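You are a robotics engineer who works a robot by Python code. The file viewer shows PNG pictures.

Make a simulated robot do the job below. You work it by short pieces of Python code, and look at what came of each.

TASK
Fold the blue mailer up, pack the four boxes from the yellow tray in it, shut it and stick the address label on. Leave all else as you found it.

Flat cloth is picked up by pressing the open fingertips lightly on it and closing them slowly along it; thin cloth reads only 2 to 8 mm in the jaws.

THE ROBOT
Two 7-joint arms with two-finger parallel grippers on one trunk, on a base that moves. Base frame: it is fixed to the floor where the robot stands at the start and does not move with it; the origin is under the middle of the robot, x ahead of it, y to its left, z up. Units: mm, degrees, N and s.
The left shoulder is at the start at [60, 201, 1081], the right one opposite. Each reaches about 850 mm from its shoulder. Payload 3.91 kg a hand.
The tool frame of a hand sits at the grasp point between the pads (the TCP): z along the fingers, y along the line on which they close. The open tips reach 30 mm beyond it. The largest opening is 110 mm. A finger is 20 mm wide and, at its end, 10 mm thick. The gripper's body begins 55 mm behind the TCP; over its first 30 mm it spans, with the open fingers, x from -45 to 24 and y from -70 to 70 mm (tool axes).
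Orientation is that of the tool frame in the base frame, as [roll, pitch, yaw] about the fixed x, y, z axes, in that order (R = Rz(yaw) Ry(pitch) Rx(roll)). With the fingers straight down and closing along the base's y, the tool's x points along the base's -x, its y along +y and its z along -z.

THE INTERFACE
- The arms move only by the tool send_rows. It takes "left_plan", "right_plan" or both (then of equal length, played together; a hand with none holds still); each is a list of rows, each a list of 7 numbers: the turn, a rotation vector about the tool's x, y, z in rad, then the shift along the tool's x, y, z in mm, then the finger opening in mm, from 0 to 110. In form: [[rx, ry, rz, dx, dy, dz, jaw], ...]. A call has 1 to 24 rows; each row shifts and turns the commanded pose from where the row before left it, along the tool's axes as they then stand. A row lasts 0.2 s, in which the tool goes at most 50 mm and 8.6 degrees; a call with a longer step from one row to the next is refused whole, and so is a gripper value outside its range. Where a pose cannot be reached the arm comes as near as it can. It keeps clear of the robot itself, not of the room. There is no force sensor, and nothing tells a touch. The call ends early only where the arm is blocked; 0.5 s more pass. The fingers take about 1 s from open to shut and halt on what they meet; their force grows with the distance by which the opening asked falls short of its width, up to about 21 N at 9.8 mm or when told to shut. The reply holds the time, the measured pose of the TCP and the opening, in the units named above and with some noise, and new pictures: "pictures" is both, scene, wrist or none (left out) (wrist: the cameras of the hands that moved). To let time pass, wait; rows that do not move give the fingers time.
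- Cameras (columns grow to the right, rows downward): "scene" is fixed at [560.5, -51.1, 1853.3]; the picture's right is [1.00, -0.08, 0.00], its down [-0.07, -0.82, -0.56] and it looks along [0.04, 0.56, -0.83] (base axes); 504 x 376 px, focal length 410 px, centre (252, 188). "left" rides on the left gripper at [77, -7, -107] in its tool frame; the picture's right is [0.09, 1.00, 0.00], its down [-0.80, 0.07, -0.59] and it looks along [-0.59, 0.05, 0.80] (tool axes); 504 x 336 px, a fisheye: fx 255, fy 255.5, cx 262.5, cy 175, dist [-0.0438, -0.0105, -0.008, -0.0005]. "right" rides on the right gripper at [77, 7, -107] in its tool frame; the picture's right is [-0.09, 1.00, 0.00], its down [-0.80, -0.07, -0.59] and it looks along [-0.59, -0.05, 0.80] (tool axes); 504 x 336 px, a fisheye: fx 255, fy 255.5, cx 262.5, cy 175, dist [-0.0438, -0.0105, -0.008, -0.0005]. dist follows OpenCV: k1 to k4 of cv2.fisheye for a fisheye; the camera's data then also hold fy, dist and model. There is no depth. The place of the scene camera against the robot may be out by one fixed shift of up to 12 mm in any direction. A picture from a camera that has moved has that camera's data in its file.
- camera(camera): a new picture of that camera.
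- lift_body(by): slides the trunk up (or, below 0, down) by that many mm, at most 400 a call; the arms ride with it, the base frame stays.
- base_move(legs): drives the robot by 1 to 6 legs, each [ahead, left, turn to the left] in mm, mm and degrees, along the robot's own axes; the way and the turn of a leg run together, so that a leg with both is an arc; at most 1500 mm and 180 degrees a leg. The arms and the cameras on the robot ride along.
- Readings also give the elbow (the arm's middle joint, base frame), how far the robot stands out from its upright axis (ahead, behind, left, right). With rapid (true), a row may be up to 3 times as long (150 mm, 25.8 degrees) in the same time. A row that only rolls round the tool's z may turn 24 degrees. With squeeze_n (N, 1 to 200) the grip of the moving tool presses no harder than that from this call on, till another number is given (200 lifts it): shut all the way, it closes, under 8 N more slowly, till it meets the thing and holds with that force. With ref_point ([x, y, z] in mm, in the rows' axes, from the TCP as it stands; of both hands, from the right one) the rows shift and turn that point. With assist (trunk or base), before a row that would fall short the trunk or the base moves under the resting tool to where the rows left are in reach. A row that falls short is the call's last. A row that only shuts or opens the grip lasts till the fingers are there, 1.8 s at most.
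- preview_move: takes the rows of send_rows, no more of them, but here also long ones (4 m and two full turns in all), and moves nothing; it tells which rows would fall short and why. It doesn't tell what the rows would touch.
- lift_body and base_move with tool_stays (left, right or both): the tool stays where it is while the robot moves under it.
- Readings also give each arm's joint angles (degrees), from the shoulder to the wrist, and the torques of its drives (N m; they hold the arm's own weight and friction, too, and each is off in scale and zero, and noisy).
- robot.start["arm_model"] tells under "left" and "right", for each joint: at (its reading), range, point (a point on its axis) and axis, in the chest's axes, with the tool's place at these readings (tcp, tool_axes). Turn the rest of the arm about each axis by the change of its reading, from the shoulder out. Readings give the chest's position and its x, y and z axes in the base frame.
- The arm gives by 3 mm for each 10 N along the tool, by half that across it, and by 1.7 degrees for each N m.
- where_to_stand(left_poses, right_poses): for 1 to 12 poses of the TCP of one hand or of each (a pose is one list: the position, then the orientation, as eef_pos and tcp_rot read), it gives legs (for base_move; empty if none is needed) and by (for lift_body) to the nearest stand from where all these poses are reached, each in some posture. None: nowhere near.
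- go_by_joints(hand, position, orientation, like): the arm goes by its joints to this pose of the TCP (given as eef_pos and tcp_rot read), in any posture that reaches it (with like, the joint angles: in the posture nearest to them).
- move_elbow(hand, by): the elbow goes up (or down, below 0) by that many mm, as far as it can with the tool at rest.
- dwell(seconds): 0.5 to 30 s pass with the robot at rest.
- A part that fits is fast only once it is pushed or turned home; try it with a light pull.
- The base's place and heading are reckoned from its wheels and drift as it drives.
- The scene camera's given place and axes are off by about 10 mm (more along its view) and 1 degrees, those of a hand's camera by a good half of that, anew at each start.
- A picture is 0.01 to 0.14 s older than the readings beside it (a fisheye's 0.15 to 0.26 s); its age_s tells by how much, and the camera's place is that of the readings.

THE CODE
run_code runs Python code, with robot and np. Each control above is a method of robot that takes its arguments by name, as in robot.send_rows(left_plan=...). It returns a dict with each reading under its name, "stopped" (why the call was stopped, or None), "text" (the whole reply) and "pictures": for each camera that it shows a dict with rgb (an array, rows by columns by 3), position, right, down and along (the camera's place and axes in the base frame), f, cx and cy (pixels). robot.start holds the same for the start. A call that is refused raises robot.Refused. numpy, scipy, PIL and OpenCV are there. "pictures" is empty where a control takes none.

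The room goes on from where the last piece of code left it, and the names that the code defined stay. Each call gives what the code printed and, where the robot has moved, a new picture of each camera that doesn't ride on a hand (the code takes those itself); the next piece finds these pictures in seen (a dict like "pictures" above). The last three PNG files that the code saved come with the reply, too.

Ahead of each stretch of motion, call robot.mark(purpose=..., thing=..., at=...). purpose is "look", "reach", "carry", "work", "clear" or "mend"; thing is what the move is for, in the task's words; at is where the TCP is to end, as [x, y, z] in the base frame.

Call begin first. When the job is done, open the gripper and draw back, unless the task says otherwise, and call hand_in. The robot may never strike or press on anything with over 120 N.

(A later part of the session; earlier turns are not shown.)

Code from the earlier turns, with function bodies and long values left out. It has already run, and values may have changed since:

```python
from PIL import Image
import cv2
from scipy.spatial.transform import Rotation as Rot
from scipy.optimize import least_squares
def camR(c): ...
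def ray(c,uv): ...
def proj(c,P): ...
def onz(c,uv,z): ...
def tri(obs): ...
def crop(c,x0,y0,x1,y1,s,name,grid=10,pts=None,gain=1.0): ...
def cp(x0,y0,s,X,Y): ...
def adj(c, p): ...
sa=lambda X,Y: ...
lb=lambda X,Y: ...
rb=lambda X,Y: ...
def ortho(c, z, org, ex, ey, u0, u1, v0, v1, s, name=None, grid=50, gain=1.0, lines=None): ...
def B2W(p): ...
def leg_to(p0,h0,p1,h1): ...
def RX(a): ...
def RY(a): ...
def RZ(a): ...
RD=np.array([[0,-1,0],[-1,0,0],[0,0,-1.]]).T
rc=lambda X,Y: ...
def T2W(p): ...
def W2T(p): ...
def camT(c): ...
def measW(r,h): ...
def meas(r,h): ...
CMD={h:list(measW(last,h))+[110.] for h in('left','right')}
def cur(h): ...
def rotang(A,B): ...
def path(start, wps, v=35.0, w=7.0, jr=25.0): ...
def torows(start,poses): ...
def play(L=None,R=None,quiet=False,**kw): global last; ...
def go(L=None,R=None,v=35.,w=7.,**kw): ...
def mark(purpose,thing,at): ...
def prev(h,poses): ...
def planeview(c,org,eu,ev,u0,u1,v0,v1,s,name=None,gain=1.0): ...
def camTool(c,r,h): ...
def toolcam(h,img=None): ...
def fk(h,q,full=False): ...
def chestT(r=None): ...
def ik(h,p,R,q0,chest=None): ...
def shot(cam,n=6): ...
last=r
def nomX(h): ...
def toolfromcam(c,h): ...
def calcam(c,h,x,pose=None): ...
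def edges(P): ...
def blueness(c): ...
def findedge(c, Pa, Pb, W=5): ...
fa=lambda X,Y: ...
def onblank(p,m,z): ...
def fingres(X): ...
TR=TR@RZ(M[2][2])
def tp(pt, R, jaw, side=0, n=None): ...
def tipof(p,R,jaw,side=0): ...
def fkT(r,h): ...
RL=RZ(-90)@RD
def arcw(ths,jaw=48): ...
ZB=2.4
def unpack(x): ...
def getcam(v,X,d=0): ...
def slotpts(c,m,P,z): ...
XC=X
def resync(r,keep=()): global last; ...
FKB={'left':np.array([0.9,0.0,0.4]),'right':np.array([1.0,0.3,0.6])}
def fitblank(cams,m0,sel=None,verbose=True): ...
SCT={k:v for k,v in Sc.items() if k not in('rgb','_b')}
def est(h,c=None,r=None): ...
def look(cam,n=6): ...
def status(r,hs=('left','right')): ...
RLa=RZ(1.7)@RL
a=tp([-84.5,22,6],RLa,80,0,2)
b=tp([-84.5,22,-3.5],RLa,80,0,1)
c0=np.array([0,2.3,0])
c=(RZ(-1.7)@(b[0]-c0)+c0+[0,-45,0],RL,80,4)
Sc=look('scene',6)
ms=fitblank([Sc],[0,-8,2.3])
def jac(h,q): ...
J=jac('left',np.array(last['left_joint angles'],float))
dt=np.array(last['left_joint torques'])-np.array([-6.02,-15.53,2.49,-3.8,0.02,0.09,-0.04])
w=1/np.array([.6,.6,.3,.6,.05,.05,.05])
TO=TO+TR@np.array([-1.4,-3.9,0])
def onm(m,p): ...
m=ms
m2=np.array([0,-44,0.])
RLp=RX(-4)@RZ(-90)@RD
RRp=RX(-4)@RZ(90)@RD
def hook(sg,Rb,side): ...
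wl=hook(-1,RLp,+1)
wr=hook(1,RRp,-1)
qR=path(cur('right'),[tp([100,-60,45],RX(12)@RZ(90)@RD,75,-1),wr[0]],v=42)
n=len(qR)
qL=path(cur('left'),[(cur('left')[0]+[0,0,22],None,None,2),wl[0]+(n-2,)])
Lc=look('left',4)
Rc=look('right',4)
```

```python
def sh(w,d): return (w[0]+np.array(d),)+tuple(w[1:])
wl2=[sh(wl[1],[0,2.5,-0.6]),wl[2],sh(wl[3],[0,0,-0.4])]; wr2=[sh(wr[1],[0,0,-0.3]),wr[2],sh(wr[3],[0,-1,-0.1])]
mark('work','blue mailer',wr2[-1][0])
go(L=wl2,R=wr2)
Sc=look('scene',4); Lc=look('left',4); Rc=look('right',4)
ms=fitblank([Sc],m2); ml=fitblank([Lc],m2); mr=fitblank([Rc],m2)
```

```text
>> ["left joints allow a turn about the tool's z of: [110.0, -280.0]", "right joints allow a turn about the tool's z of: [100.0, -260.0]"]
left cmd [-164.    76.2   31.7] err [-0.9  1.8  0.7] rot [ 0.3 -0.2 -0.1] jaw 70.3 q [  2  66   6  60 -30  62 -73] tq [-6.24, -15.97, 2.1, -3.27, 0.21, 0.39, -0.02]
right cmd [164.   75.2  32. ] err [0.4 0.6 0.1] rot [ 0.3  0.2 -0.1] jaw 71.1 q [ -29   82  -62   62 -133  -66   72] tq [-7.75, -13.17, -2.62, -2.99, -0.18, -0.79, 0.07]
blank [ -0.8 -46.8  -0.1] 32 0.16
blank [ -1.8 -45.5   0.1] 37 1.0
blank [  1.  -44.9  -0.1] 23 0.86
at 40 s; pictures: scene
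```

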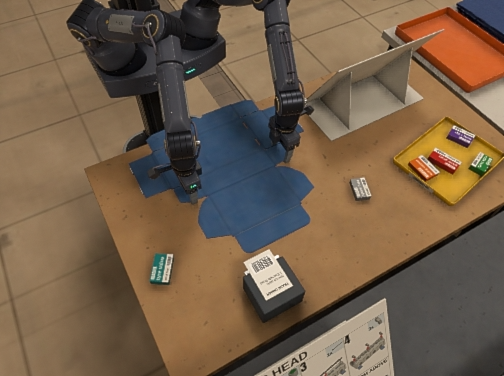

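```python
BM=np.array([-0.5,-45.7,0.]); YH=BM[1]-81
RF=RX(30)@RZ(90)@RD
qR=path(cur('right'),[(cur('right')[0]+[0,2,22],None,None,1),tp([110,-110,40],RX(10)@RZ(90)@RD,75,+1),tp([70,-221,22],RF,80,+1)],v=40)
qL=path(cur('left'),[(cur('left')[0]+[0,2,20],None,None,1),tp([-82,BM[1]+24,16],RL,80,0,5),tp([-82,BM[1]+24,-3.5],RL,80,0,2)])
prev('right',qR+path(qR[-1],[tp([70,-194,-25],RF,80,+1,2)]))
mark('reach','blue mailer front wall',tp([70,-194,-25],RF,80,+1)[0])
play(qL,qR)
Rc=look('right',4)
ortho(Rc,ZB,(0,0),(1,0,0),(0,1,0),-80,220,-260,-60,4,'a.png',20,1.3);
```

```text
right preview: every row is in reach
>> ["left joints allow a turn about the tool's z of: [140.0, -280.0]", "right joints allow a turn about the tool's z of: [150.0, -290.0]"]
left cmd [-82.  -21.7  26.5] err [-0.2  1.1  5.8] rot [ 0.  -0.3 -0.1] jaw 79.6 q [ -9  58   3  89 -33  43 -54] tq [-3.94, -10.28, 0.65, -2.31, -0.2, -0.57, 0.01]
right cmd [  70.  -201.4   68. ] err [-0.2  0.6 -0.2] rot [ 0.1 -0.1 -0.3] jaw 80.6 q [ -44   48   -7  140 -124   35   71] tq [-4.85, -8.0, 0.17, -0.69, -0.01, 0.58, -0.02]
at 43 s; pictures: scene, a.png
```

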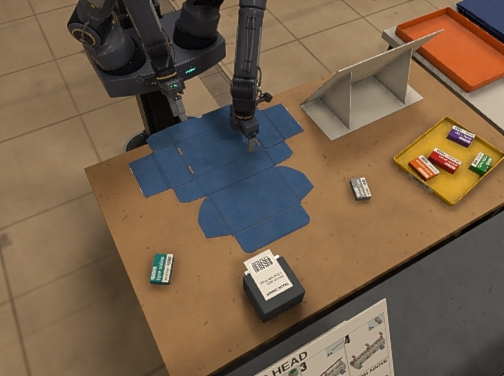

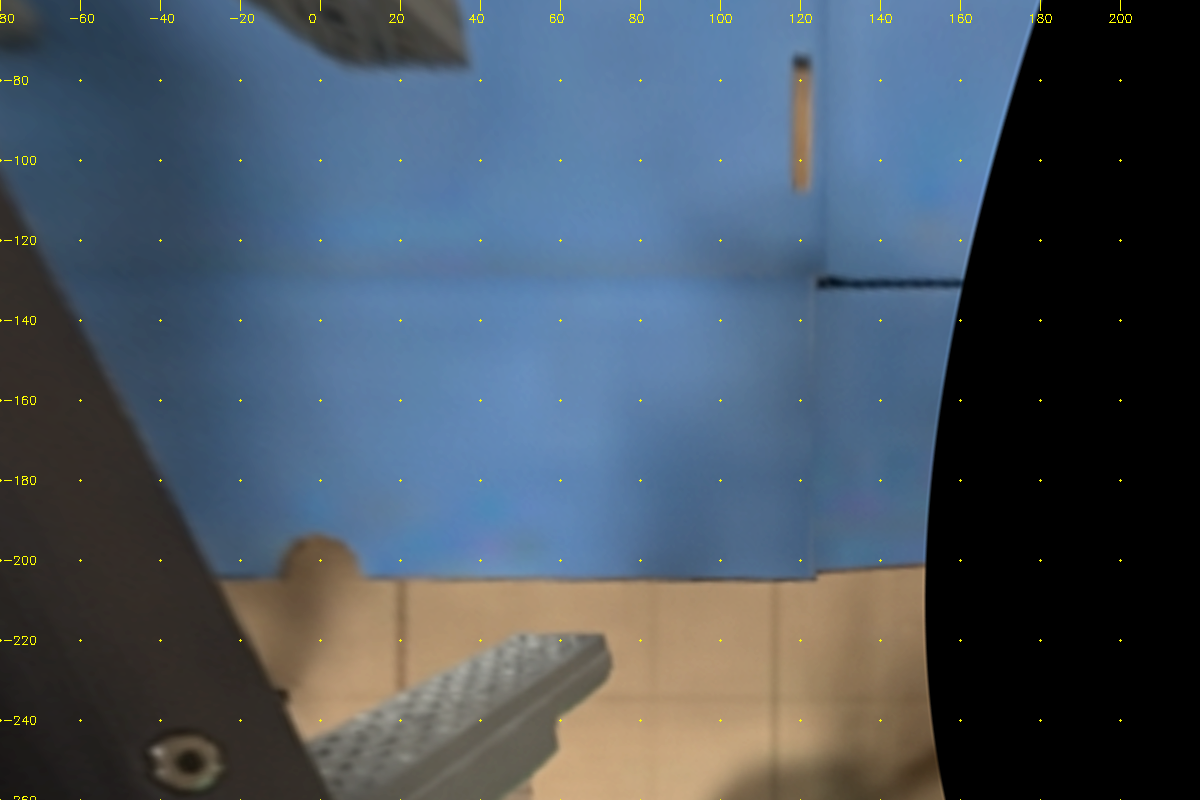

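```python
YH=-127.8
def ftip(t,X=70):
    a=np.radians(t); u=np.array([0,-np.cos(a),np.sin(a)]); nrm=np.array([0,np.sin(a),np.cos(a)]); H=np.array([X,YH,2.4])
    return H+76.5*u-2.4*nrm+20*np.array([0,.5,-.866]) if t<=60 else H+56.5*u-2.4*nrm
q=path(cur('right'),[tp([70,-194,-25],RF,80,+1,2)])+[tp(ftip(t),RF,80,+1) for t in(2,10,20,32,46,60,74,88,100,110,115)]
prev('right',q)
mark('work','blue mailer front wall',q[-1][0])
play(R=q)
Rc=look('right',3); Lc=look('left',3); Sc=look('scene',3)
crop(Rc,0,0,504,240,3,'a.png',grid=20,gain=1.2); crop(Lc,0,0,504,240,3,'b.png',grid=20,gain=1.2); crop(Sc,100,60,335,270,5,'c.png',gain=1.4)
```

```text
right preview: every row is in reach
>> ["right joints allow a turn about the tool's z of: [140.0, -270.0]"]
right cmd [ 70.  -86.5 100.6] err [-0.6 -0.7  0.1] rot [-0.4  0.1 -0.1] jaw 81.0 q [ -49   46  -28  122 -100   12   36] tq [-4.71, -8.9, -1.41, -4.9, -0.21, 1.11, 0.0]
at 46 s; pictures: scene, a.png, b.png, c.png
```

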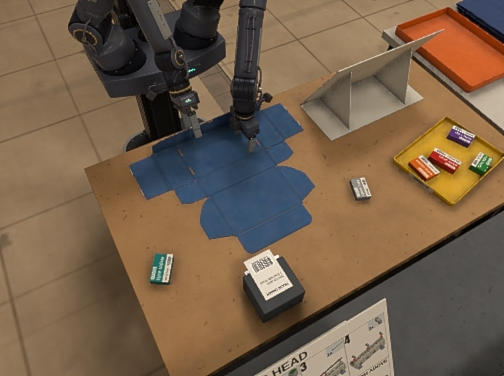

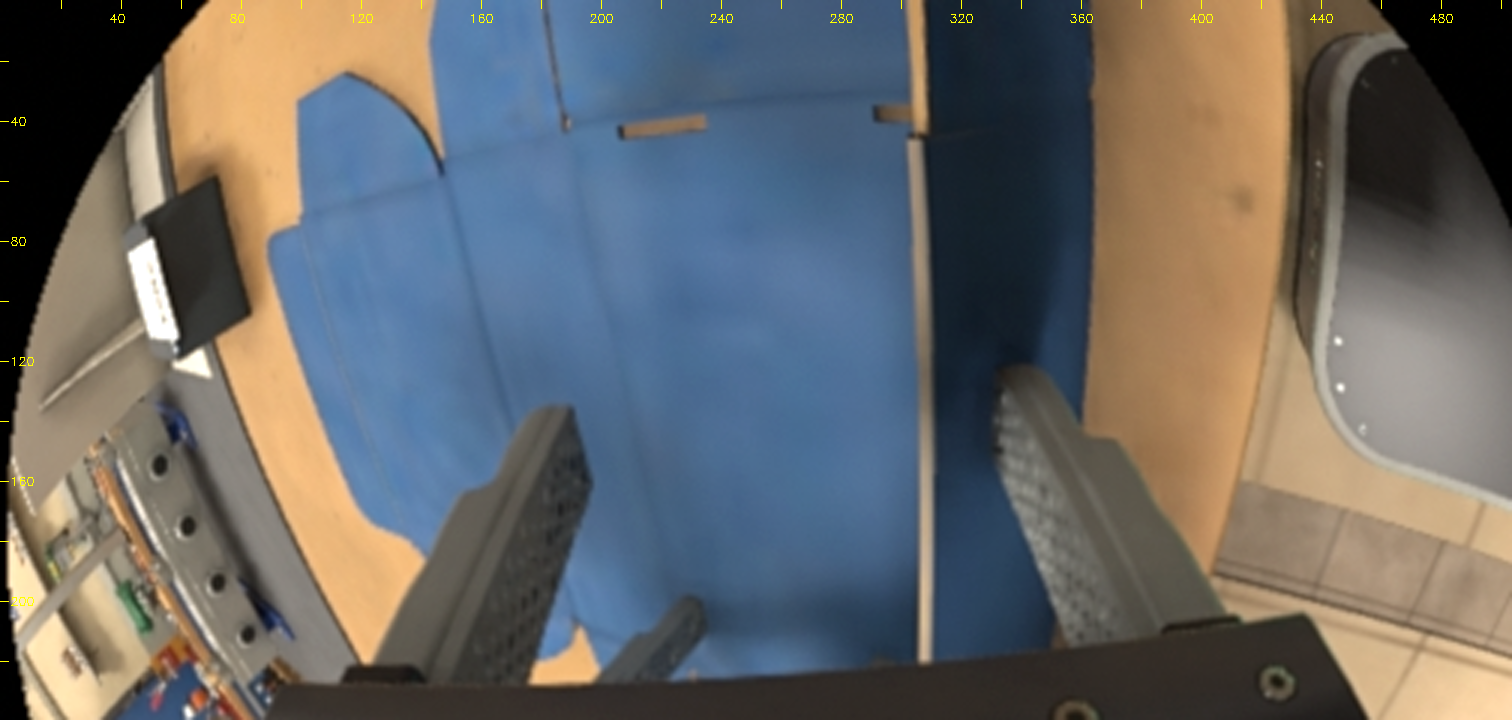

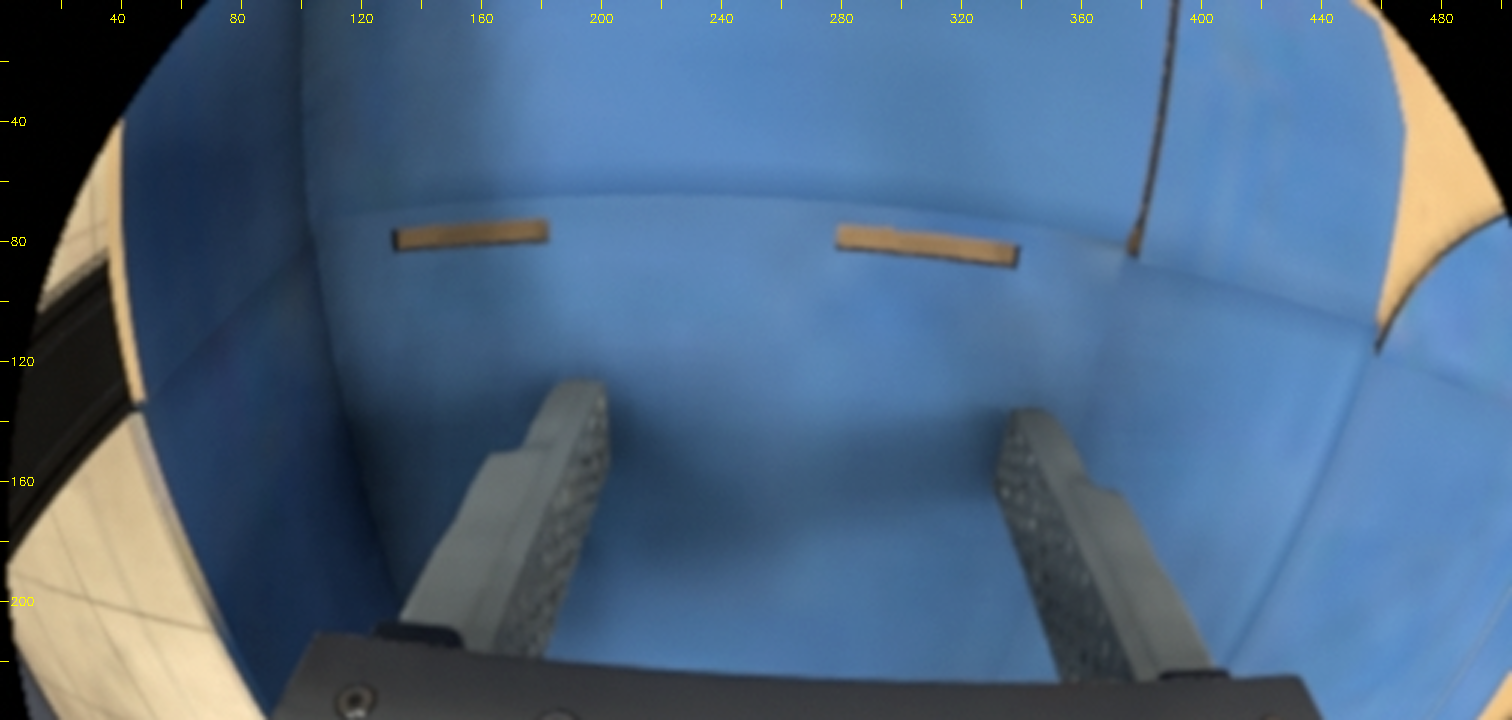

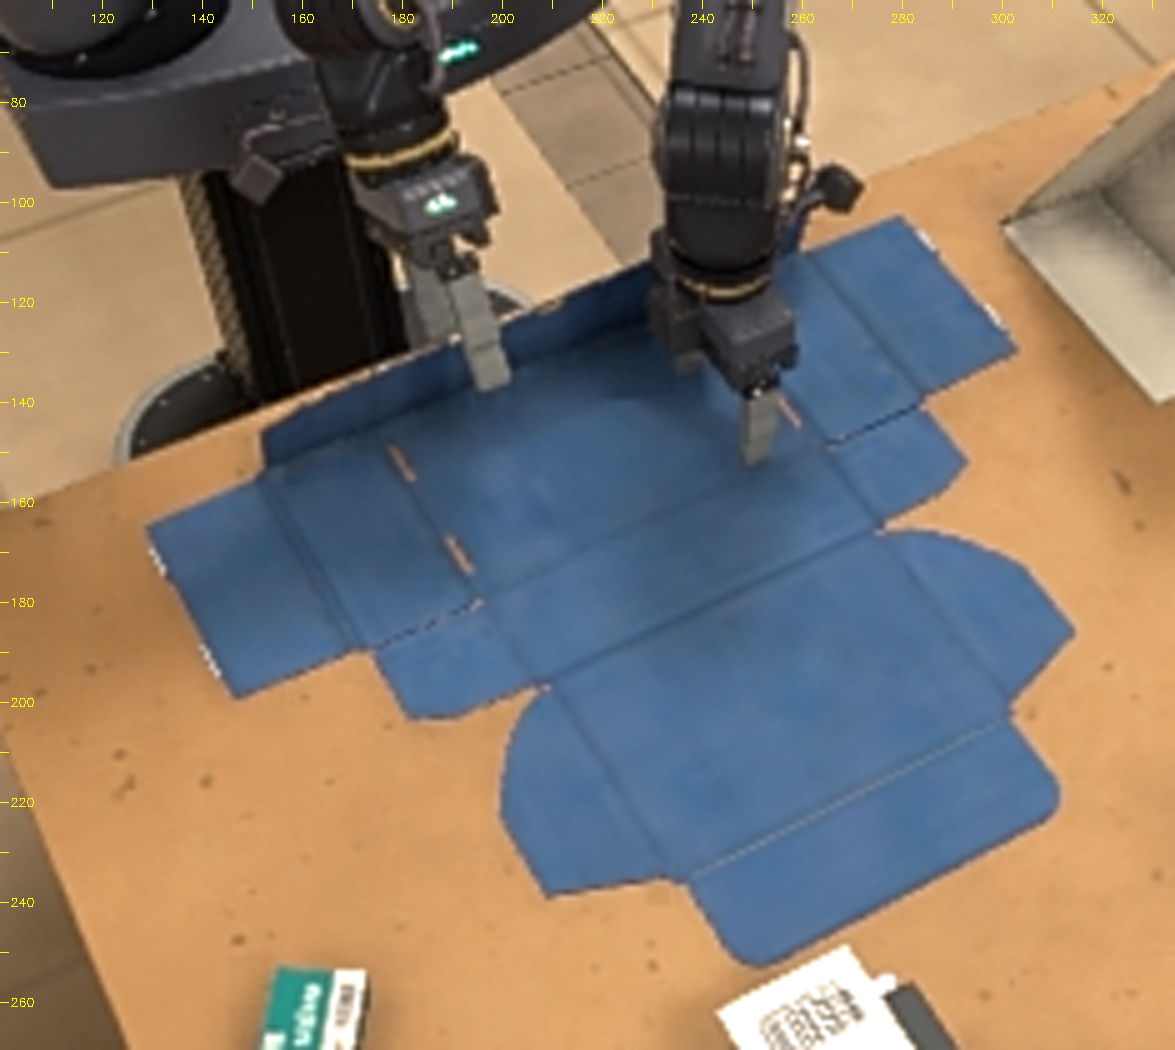

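```python
G=dict(a=127.5,b=81.,H=76.3,ex=124.3,el=77.,st=6.5,inn=76.,lid=160.,lx=116.3,dl=67.6,tk=69.)
def T4(R=np.eye(3),p=(0,0,0)):
    M=np.eye(4); M[:3,:3]=R; M[:3,3]=p; return M
def frames(m,A):
    g=G; F={}; B=T4(RZ(m[2]),(m[0],m[1],ZB))
    if 'B' in A: B=A['B']@B
    F['base']=B; k=lambda n:A.get(n,0.)
    F['front']=B@T4(RZ(180))@T4(RX(k('front')),(0,g['b'],0)); F['back']=B@T4(RX(k('back')),(0,g['b'],0))
    for n,par,sg in(('eFR','front',-1),('eFL','front',1),('eBR','back',1),('eBL','back',-1)):
        F[n]=F[par]@T4(RY(-sg*k(n)),(sg*g['ex'],0,0))@T4(np.diag([sg,1,1.]))
    for s_,sg in(('R',1),('L',-1)):
        F['o'+s_]=B@T4(np.diag([sg,1,1.]))@T4(RY(-k('o'+s_)),(g['a'],0,0))
        F['s'+s_]=F['o'+s_]@T4(RY(-k('i'+s_)/2),(76,0,0)); F['i'+s_]=F['s'+s_]@T4(RY(-k('i'+s_)/2),(g['st'],0,0))
    F['lid']=F['back']@T4(RX(k('lid')),(0,g['H'],0)); F['tuck']=F['lid']@T4(RX(k('tuck')),(0,g['lid'],0))
    for s_,sg in(('R',1),('L',-1)): F['d'+s_]=F['lid']@T4(np.diag([sg,1,1.]))@T4(RY(-k('d'+s_)),(g['lx'],0,0))
    return F
def rect(x0,x1,y0,y1): return [(x0,y0),(x1,y0),(x1,y1),(x0,y1),(x0,y0)]
EAR=[(0,3),(72,3),(77,8),(77,58),(53,71),(0,74.5),(0,3)]; DUST=[(0,4),(20,10),(39,27),(55,50),(67.6,73),(67.6,129),(0,153),(0,4)]
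POLY={'base':rect(-127.5,127.5,-81,81),'front':rect(-124.3,124.3,0,76.3),'back':rect(-124.3,124.3,0,76.3),'eFR':EAR,'eFL':EAR,'eBR':EAR,'eBL':EAR,
 'oR':rect(0,76,-82,82),'oL':rect(0,76,-82,82),'sR':rect(0,6.5,-78,78),'sL':rect(0,6.5,-78,78),'iR':[(0,-78),(76,-75),(76,75),(0,78),(0,-78)],'iL':[(0,-78),(76,-75),(76,75),(0,78),(0,-78)],
 'lid':rect(-116.3,116.3,0,160),'tuck':[(-112,0),(-112,55),(-98,69),(98,69),(112,55),(112,0)],'dR':DUST,'dL':DUST}
def pt(F,n,x,y,z=0): return (F[n]@np.array([x,y,z,1.]))[:3]
def overlay(c,m,A,box,s,name,gain=1.2,only=None,extra=None):
    x0,y0,x1,y1=box; crop(c,x0,y0,x1,y1,s,name,grid=20,gain=gain); im=np.array(Image.open(name)); F=frames(m,A)
    lines=[[pt(F,n,*p) for p in poly] for n,poly in POLY.items() if only is None or n in only]+(extra or [])
    for L in lines:
        for a,b in zip(L[:-1],L[1:]):
            Pp=np.linspace(a,b,max(2,int(np.linalg.norm(np.array(b)-a)/5)))
            ok=((Pp-c['position'])@c['along'])>5
            for u,v in proj(c,Pp)[ok]:
                if x0<=u<x1 and y0<=v<y1: cv2.circle(im,(int((u-x0+.5)*s),int((v-y0+.5)*s)),1,(255,40,40),-1)
    Image.fromarray(im).save(name)
def fitang(m,A,name,panel,seg,obs,guess):
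    # angle of crease 'name' so that the panel's segment passes through the observed pixels [(cam,uv),...]
    def f(a):
        F=frames(m,dict(A,**{name:a[0]})); p,q_=pt(F,panel,*seg[0]),pt(F,panel,*seg[1]); r=[]
        for c,uv in obs:
            d=ray(c,uv)[0]; n=np.cross(d,q_-p); r.append((p-c['position'])@n/np.linalg.norm(n))
        return r
    s_=least_squares(f,[guess]); return float(s_.x[0]),s_.fun
print(fitang(BM,{},'front','front',[(-100,76.3),(100,76.3)],[(Rc,rc(918,400)),(Lc,rc(149,420))],110))
RV=RZ(90)@RD
mark('reach','blue mailer front wall',[62,YH-8,75])
go(R=[tp([62,YH-8,45],RV,80,0,4)])
Rc=look('right',3); Lc=look('left',3)
overlay(Rc,BM,{'front':85},(0,0,504,240),3,'a.png'); overlay(Lc,BM,{'front':85},(0,0,504,240),3,'b.png')
```

```text
(108.87998806377661, array([-1.6,  1.5]))
>> ["right joints allow a turn about the tool's z of: [290.0, -160.0]"]
right cmd [  62.  -135.8   75. ] err [0.2 1.4 0.5] rot [-0.   0.3 -0.1] jaw 80.4 q [-17  46   8 112 -41  38 -31] tq [-6.47, -10.09, 1.82, -3.23, 0.03, 0.13, 0.02]
at 47 s; pictures: scene, a.png, b.png
```

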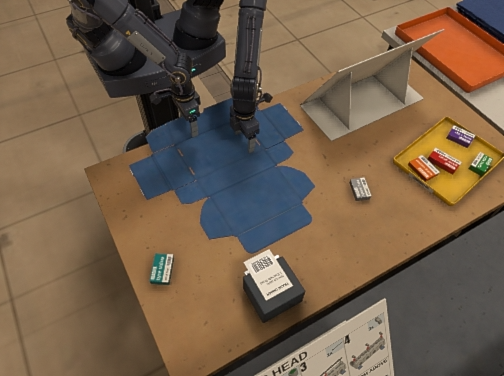

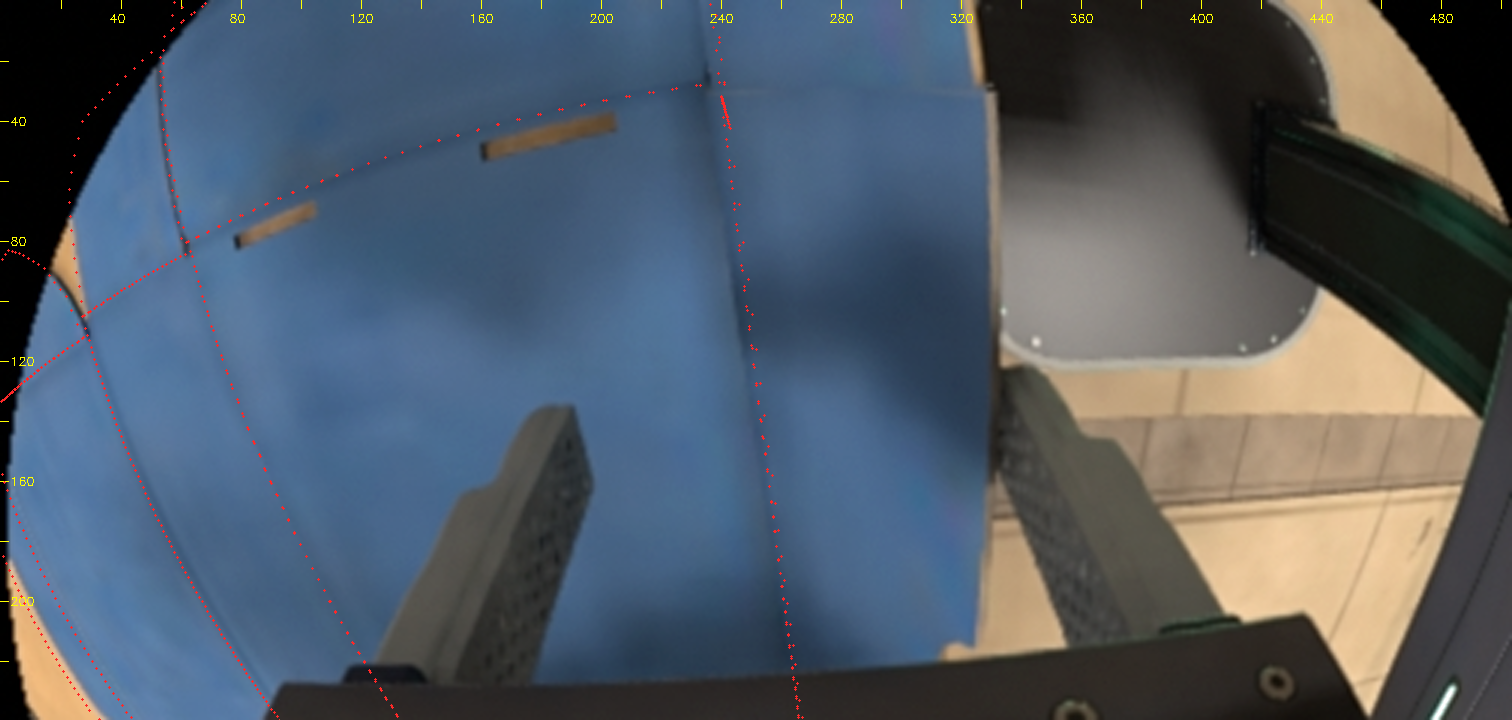

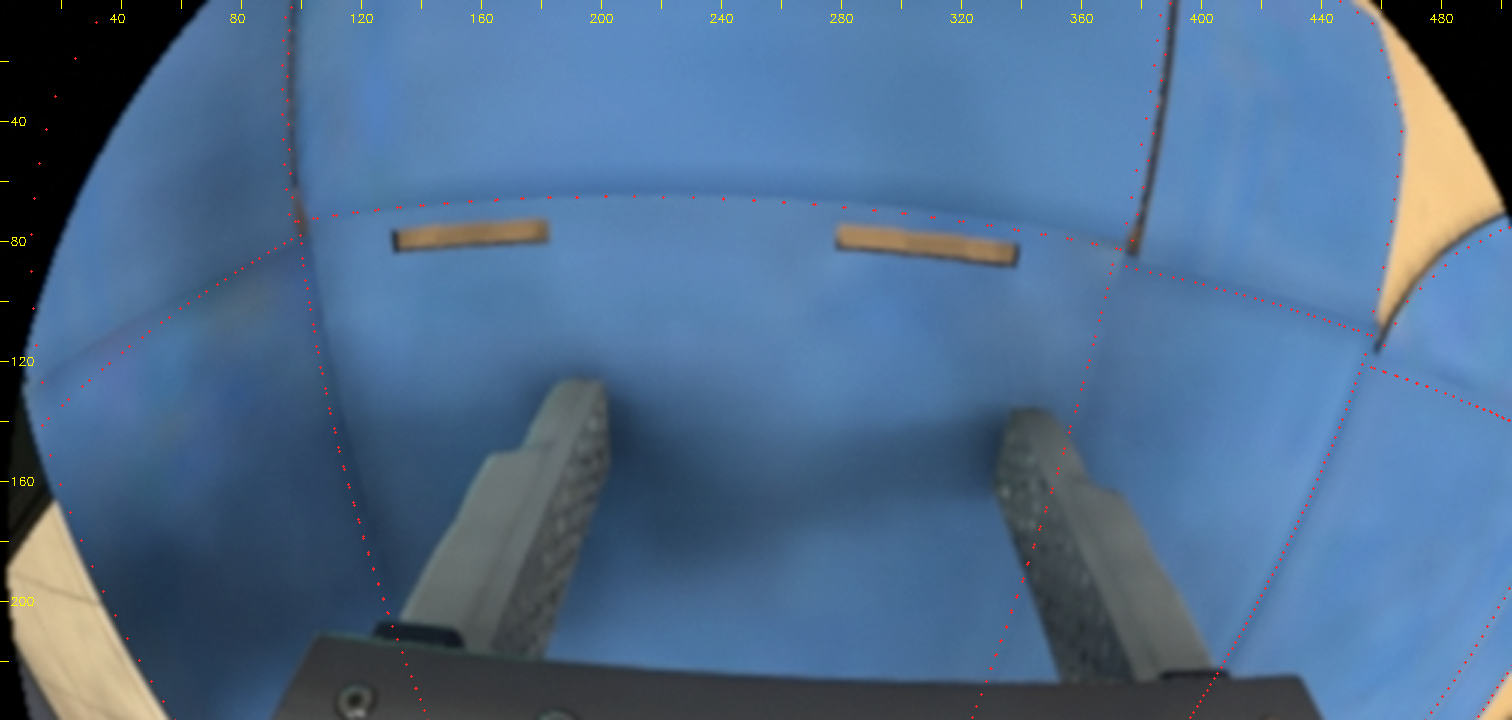

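```python
print(fitang(BM,{},'front','front',[(-100,76.3),(100,76.3)],[(Rc,rc(987,200)),(Rc,rc(988,350))],60))
print(fitang(BM,{},'front','front',[(-100,76.3),(100,76.3)],[(Lc,rc(55,500)),(Lc,rc(160,710))],60))
crop(Rc,290,80,390,200,9,'a.png',gain=1.5)
print(tipof(Rc['tp'],Rc['tR'],80.4,1))
```

```text
(56.5596765066932, array([-0.2,  0.2]))
(44.60918648947149, array([ 0.2, -0.2]))
[  62.  -174.7   45.5]
at 47 s; pictures: a.png
```

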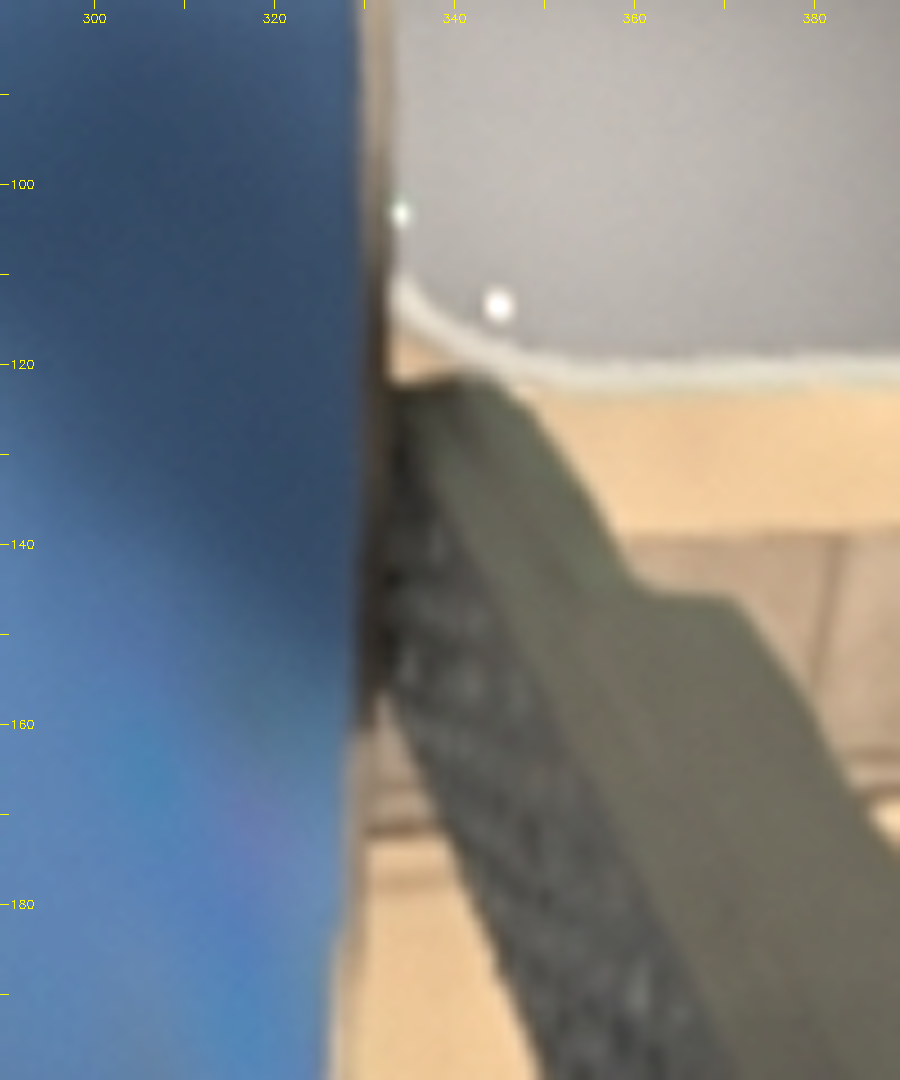

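```python
def ftipv(t,X=62,r=56.):
    a=np.radians(t); u=np.array([0,-np.cos(a),np.sin(a)]); nrm=np.array([0,np.sin(a),np.cos(a)]); H=np.array([X,YH,2.4])
    return H+76.3*u-2.4*nrm+[0,0,r-76.3] if t<=90 else H+r*u-2.4*nrm
qL=path(cur('left'),[tp([-84,BM[1]+28,7],RL,76,0,1),tp([-88,BM[1]+44,7],RL,44,0,2),(None,None,None,1),tp([-88,BM[1]+44,-4],RL,44,0,1)])
qR=[cur('right')]*4+[tp(ftipv(t),RV,80,+1) for t in(62,76,90,106,122,136,146,150)]
prev('right',qR)
mark('work','blue mailer front wall',qR[-1][0])
play(qL,qR)
Rc=look('right',3)
overlay(Rc,BM,{'front':148},(0,0,504,240),3,'a.png')
```

```text
right preview: every row is in reach
>> ["left joints allow a turn about the tool's z of: [130.0, -290.0]", "right joints allow a turn about the tool's z of: [280.0, -140.0]"]
left cmd [-88.   -1.7  26. ] err [-0.8  0.2  6. ] rot [ 0.  -0.1 -0.3] jaw 44.2 q [ -8  59   4  84 -33  45 -56] tq [-4.87, -10.56, 1.52, -1.9, 0.11, -0.53, 0.03]
right cmd [ 62.  -40.5  62.5] err [-0.7 -0.9  3.1] rot [-0.9  0.1  0.1] jaw 81.6 q [-11  55  10  91 -38  48 -43] tq [-4.87, -11.27, 0.71, -5.65, -0.71, -0.95, -0.02]
at 50 s; pictures: scene, a.png
```

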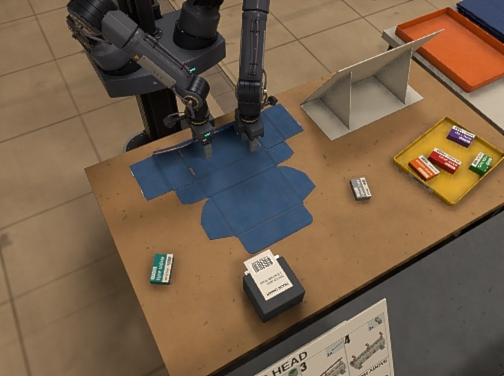

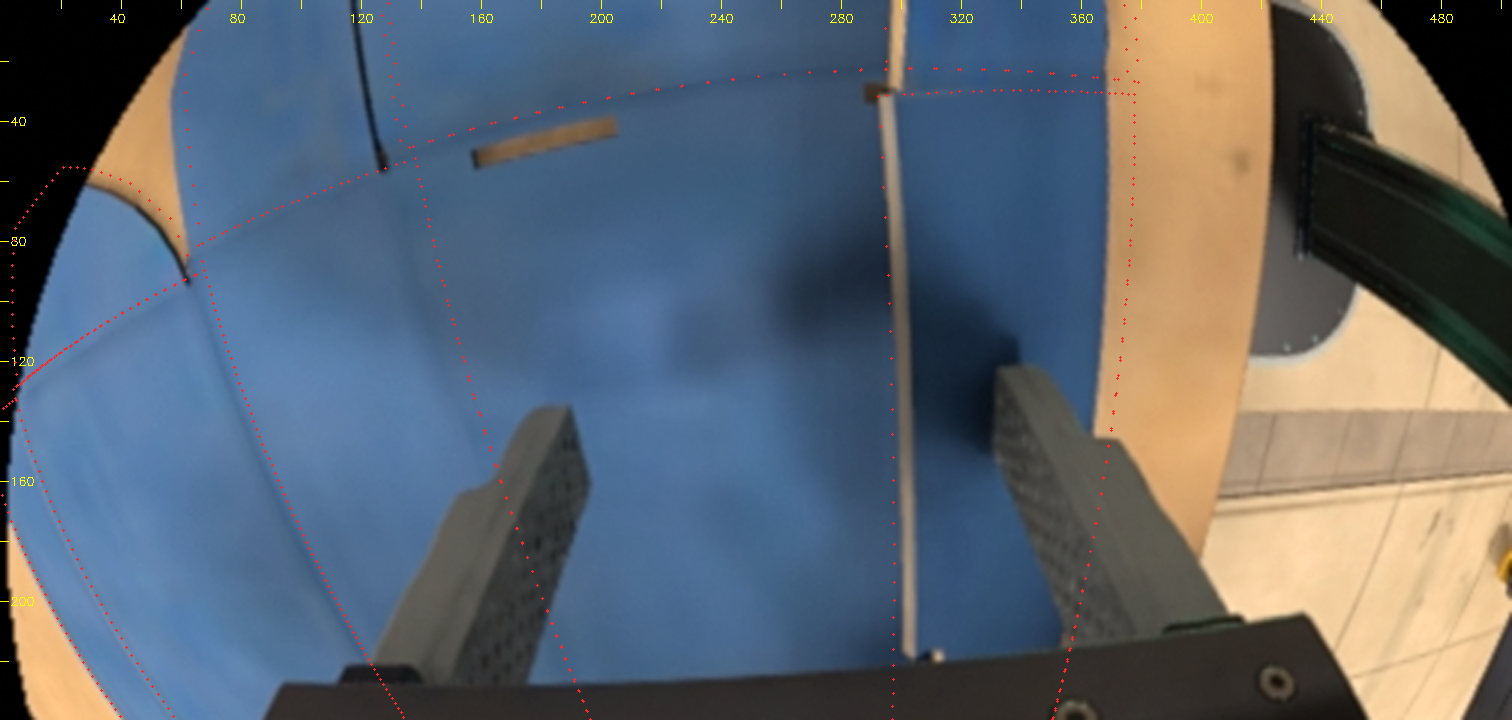

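```python
Lc=look('left',3); Sc=look('scene',4)
sel=lambda e:e[1]>-80
ms=fitblank([Sc],BM+[0,3,0],sel); ml=fitblank([Lc],BM+[0,3,0],sel); mr=fitblank([Rc],BM+[0,4,0],sel)
print(fitang(ms,{},'front','front',[(-100,76.3),(100,76.3)],[(Rc,rc(884,150)),(Rc,rc(897,450))],140))
overlay(Lc,ms,{'front':140},(0,0,504,240),3,'a.png')
overlay(Sc,ms,{'front':140},(110,90,320,220),7,'b.png')
```

```text
blank [ -0.5 -42.4   1.1] 53 0.3
too few
blank [  0.  -41.7   1.1] 14 0.43
(141.9221874281947, array([ 0.3, -0.3]))
at 50 s; pictures: a.png, b.png
```

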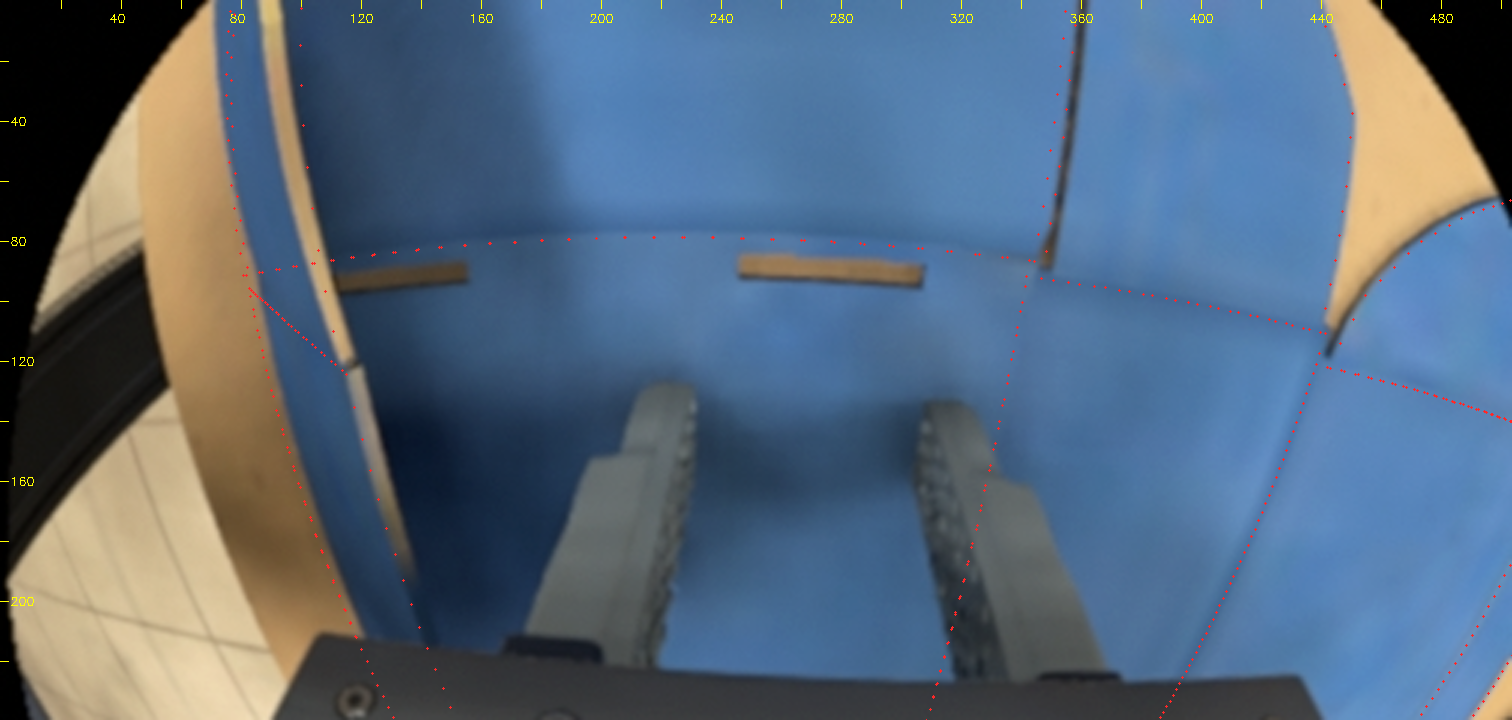

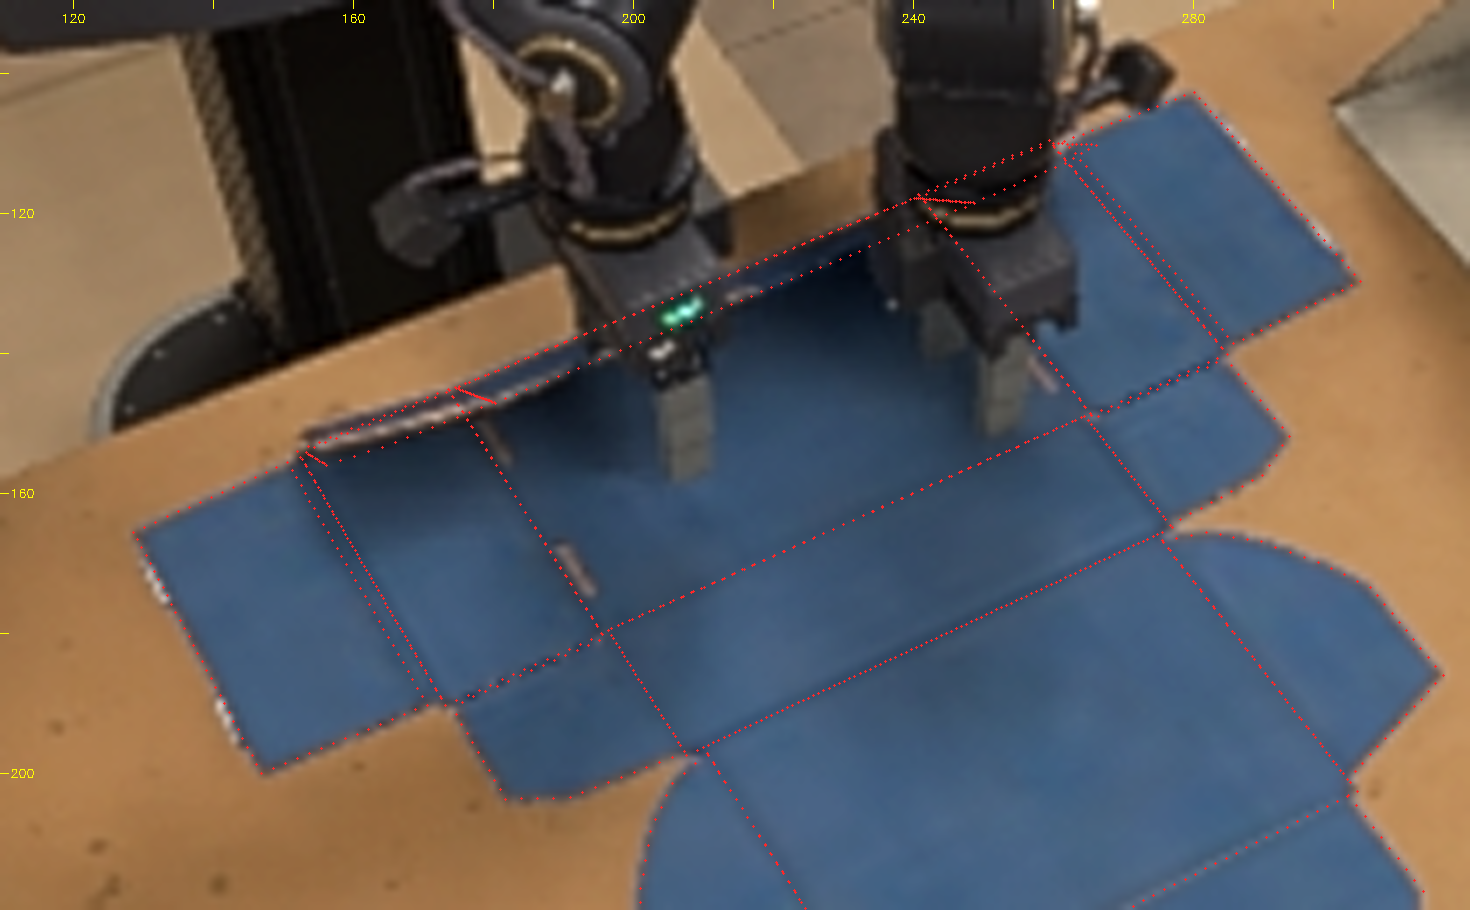

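```python
BM=np.array([-0.3,-42.2,1.1]); YH=BM[1]-81+62*np.sin(np.radians(1.1))
mark('clear','blue mailer front wall',[62,YH,75])
go(R=[tp([62,YH+30,48],RV,80,+1,1),tp([62,YH-3,48],RZ(1.1)@RV,80,0,3)])
Rc=look('right',3); Lc=look('left',3)
overlay(Rc,BM,{'front':80},(0,0,504,240),3,'a.png'); overlay(Lc,BM,{'front':80},(0,0,504,240),3,'b.png')
```

```text
>> ["right joints allow a turn about the tool's z of: [290.0, -160.0]"]
right cmd [  62. -125.   78.] err [ 0.   0.6 -0.2] rot [-0.1  0.   0.1] jaw 80.4 q [-16  46   8 110 -40  40 -34] tq [-5.8, -10.27, 1.86, -3.52, 0.07, 0.16, -0.03]
at 52 s; pictures: scene, a.png, b.png
```

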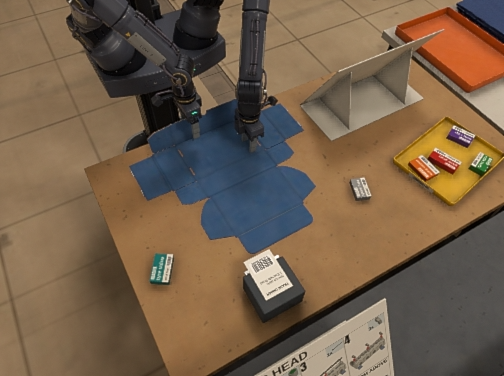

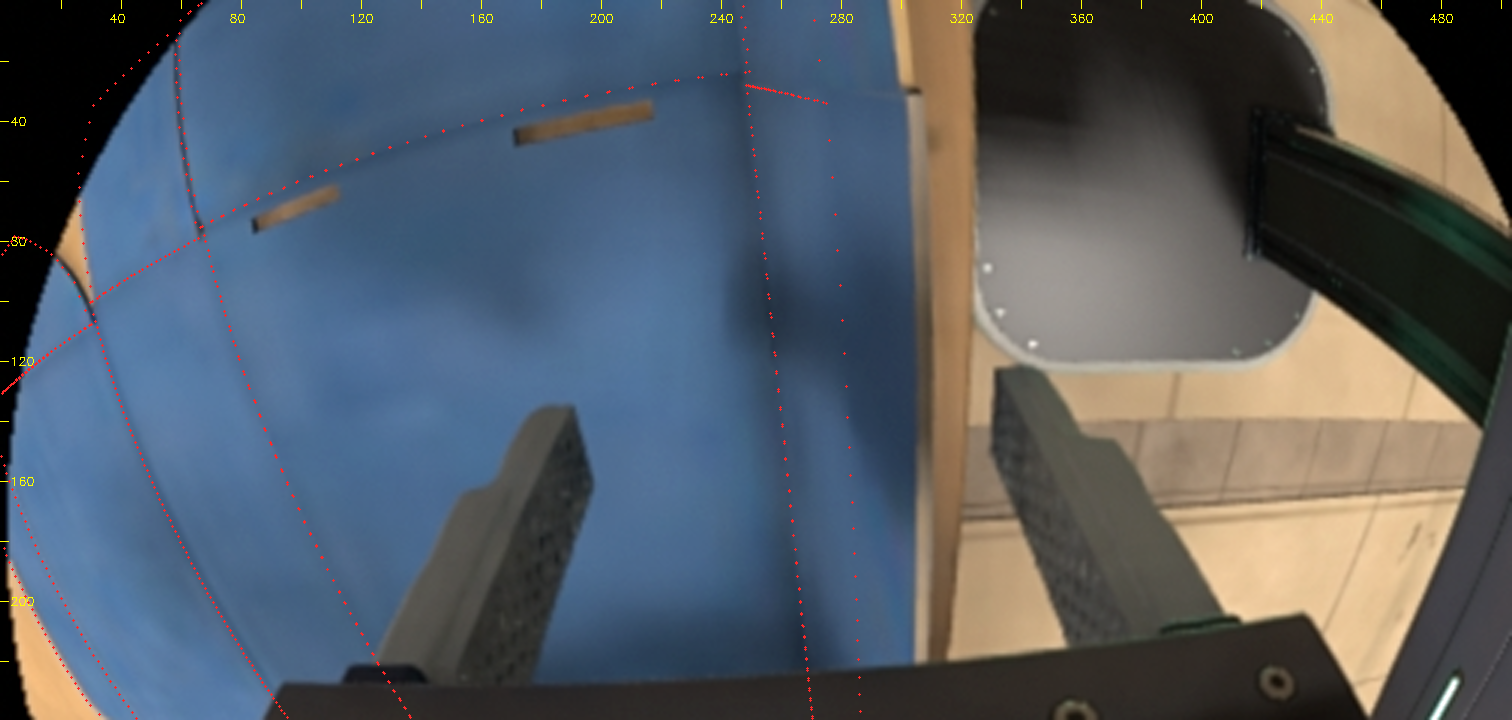

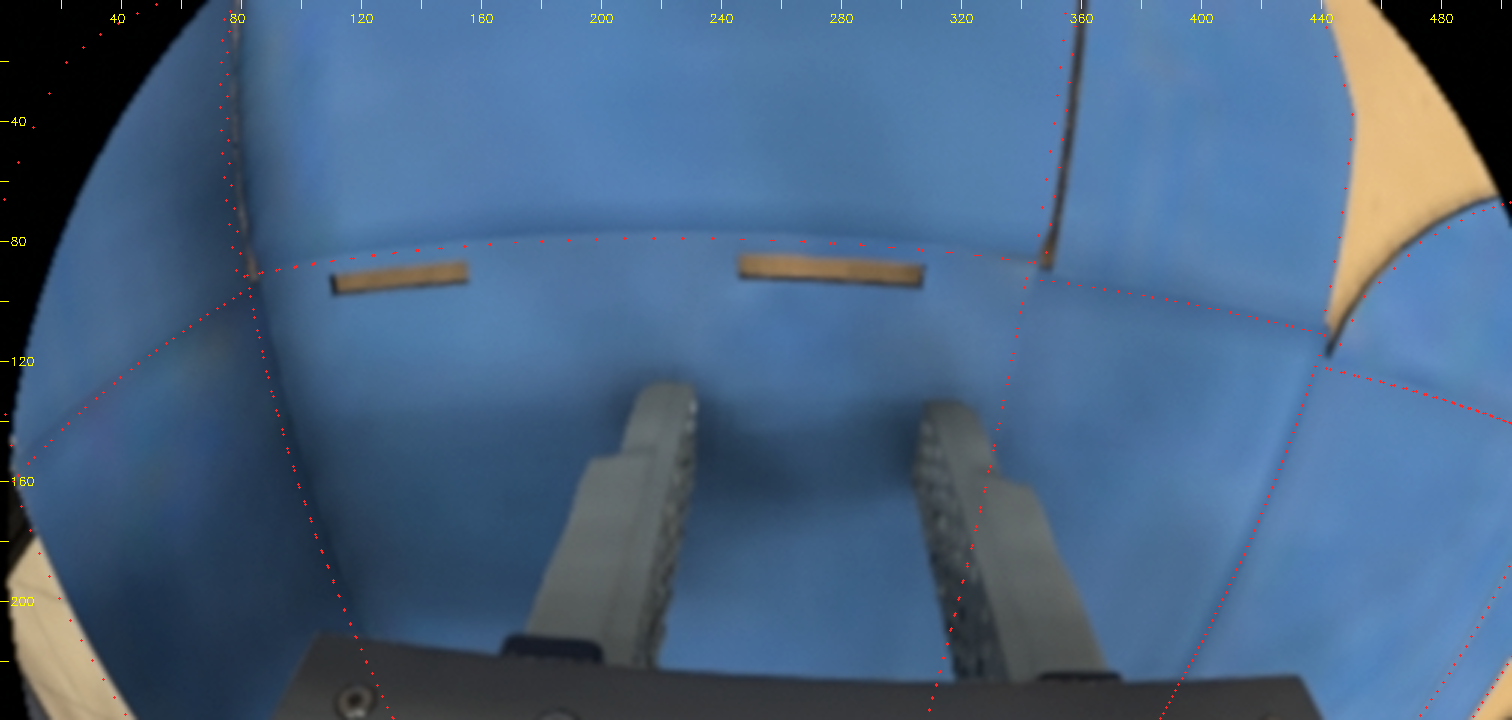

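```python
def edgeprofile(c,v,u0,u1):
    print(v,[(u,tuple(c['rgb'][v,u])[0::2]) for u in range(u0,u1)])
print(fitang(BM,{},'front','front',[(-100,76.3),(100,76.3)],[(Rc,rc(910,150)),(Rc,rc(916,450))],70))
import time
R_a=Rc; time.sleep(2.5); Rc=look('right',3)
for c in(R_a,Rc): print(blueness(c)[50:150,298:312].mean(0))
```

```text
(71.65519033761682, array([ 0., -0.]))
[ 36.8  36.8  36.7  35.7  32.1  23.3   9.2  -6.6 -17.8 -22.5 -24.3 -28.7 -37.8 -48. ]
[ 37.2  37.2  37.   36.   32.5  23.6   9.3  -6.5 -17.7 -22.6 -24.6 -29.  -38.1 -48.4]
at 52 s; pictures: none, as the robot has not moved
```

```python
RV1=RZ(1.1)@RV
mark('work','blue mailer front wall',tp(ftipv(138),RV1,80,+1)[0])
play(R=[tp(ftipv(t),RV1,80,+1) for t in(74,90,108,124,135,140)])
r=robot.dwell(seconds=8); last=r; status(r,['right'])
Rc=look('right',2); crop(Rc,0,0,504,240,3,'b.png',grid=20,gain=1.2); R_a=Rc
mark('clear','blue mailer front wall',[62,YH,75])
go(R=[tp([62,YH+22,52],RV1,80,+1,1),tp([62,YH-3,48],RV1,80,0,3)])
Rc=look('right',3)
overlay(Rc,BM,{'front':72},(0,0,504,240),3,'a.png')
```

```text
>> ["right joints allow a turn about the tool's z of: [280.0, -140.0]"]
right cmd [ 61.2 -40.7  70.2] err [ 0.4 -0.4 -0. ] rot [-0.6 -0.   0.1] jaw 81.5 q [-11  54  10  91 -37  49 -44] tq [-6.41, -12.01, 1.46, -5.34, -0.37, -0.56, -0.05]
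right cmd [ 61.2 -40.7  70.2] err [ 0.5 -0.3 -0.2] rot [-0.6 -0.   0.1] jaw 81.2 q [-11  54  10  91 -37  49 -44] tq [-6.71, -12.35, 1.52, -4.86, -0.35, -0.6, 0.02]
>> ["right joints allow a turn about the tool's z of: [290.0, -160.0]"]
right cmd [  62. -125.   78.] err [-0.5  0.8 -0.9] rot [-0.1  0.   0.1] jaw 80.3 q [-16  46   8 110 -40  40 -34] tq [-5.78, -11.33, 1.86, -2.96, 0.06, 0.16, -0.03]
at 62 s; pictures: scene, b.png, a.png
```

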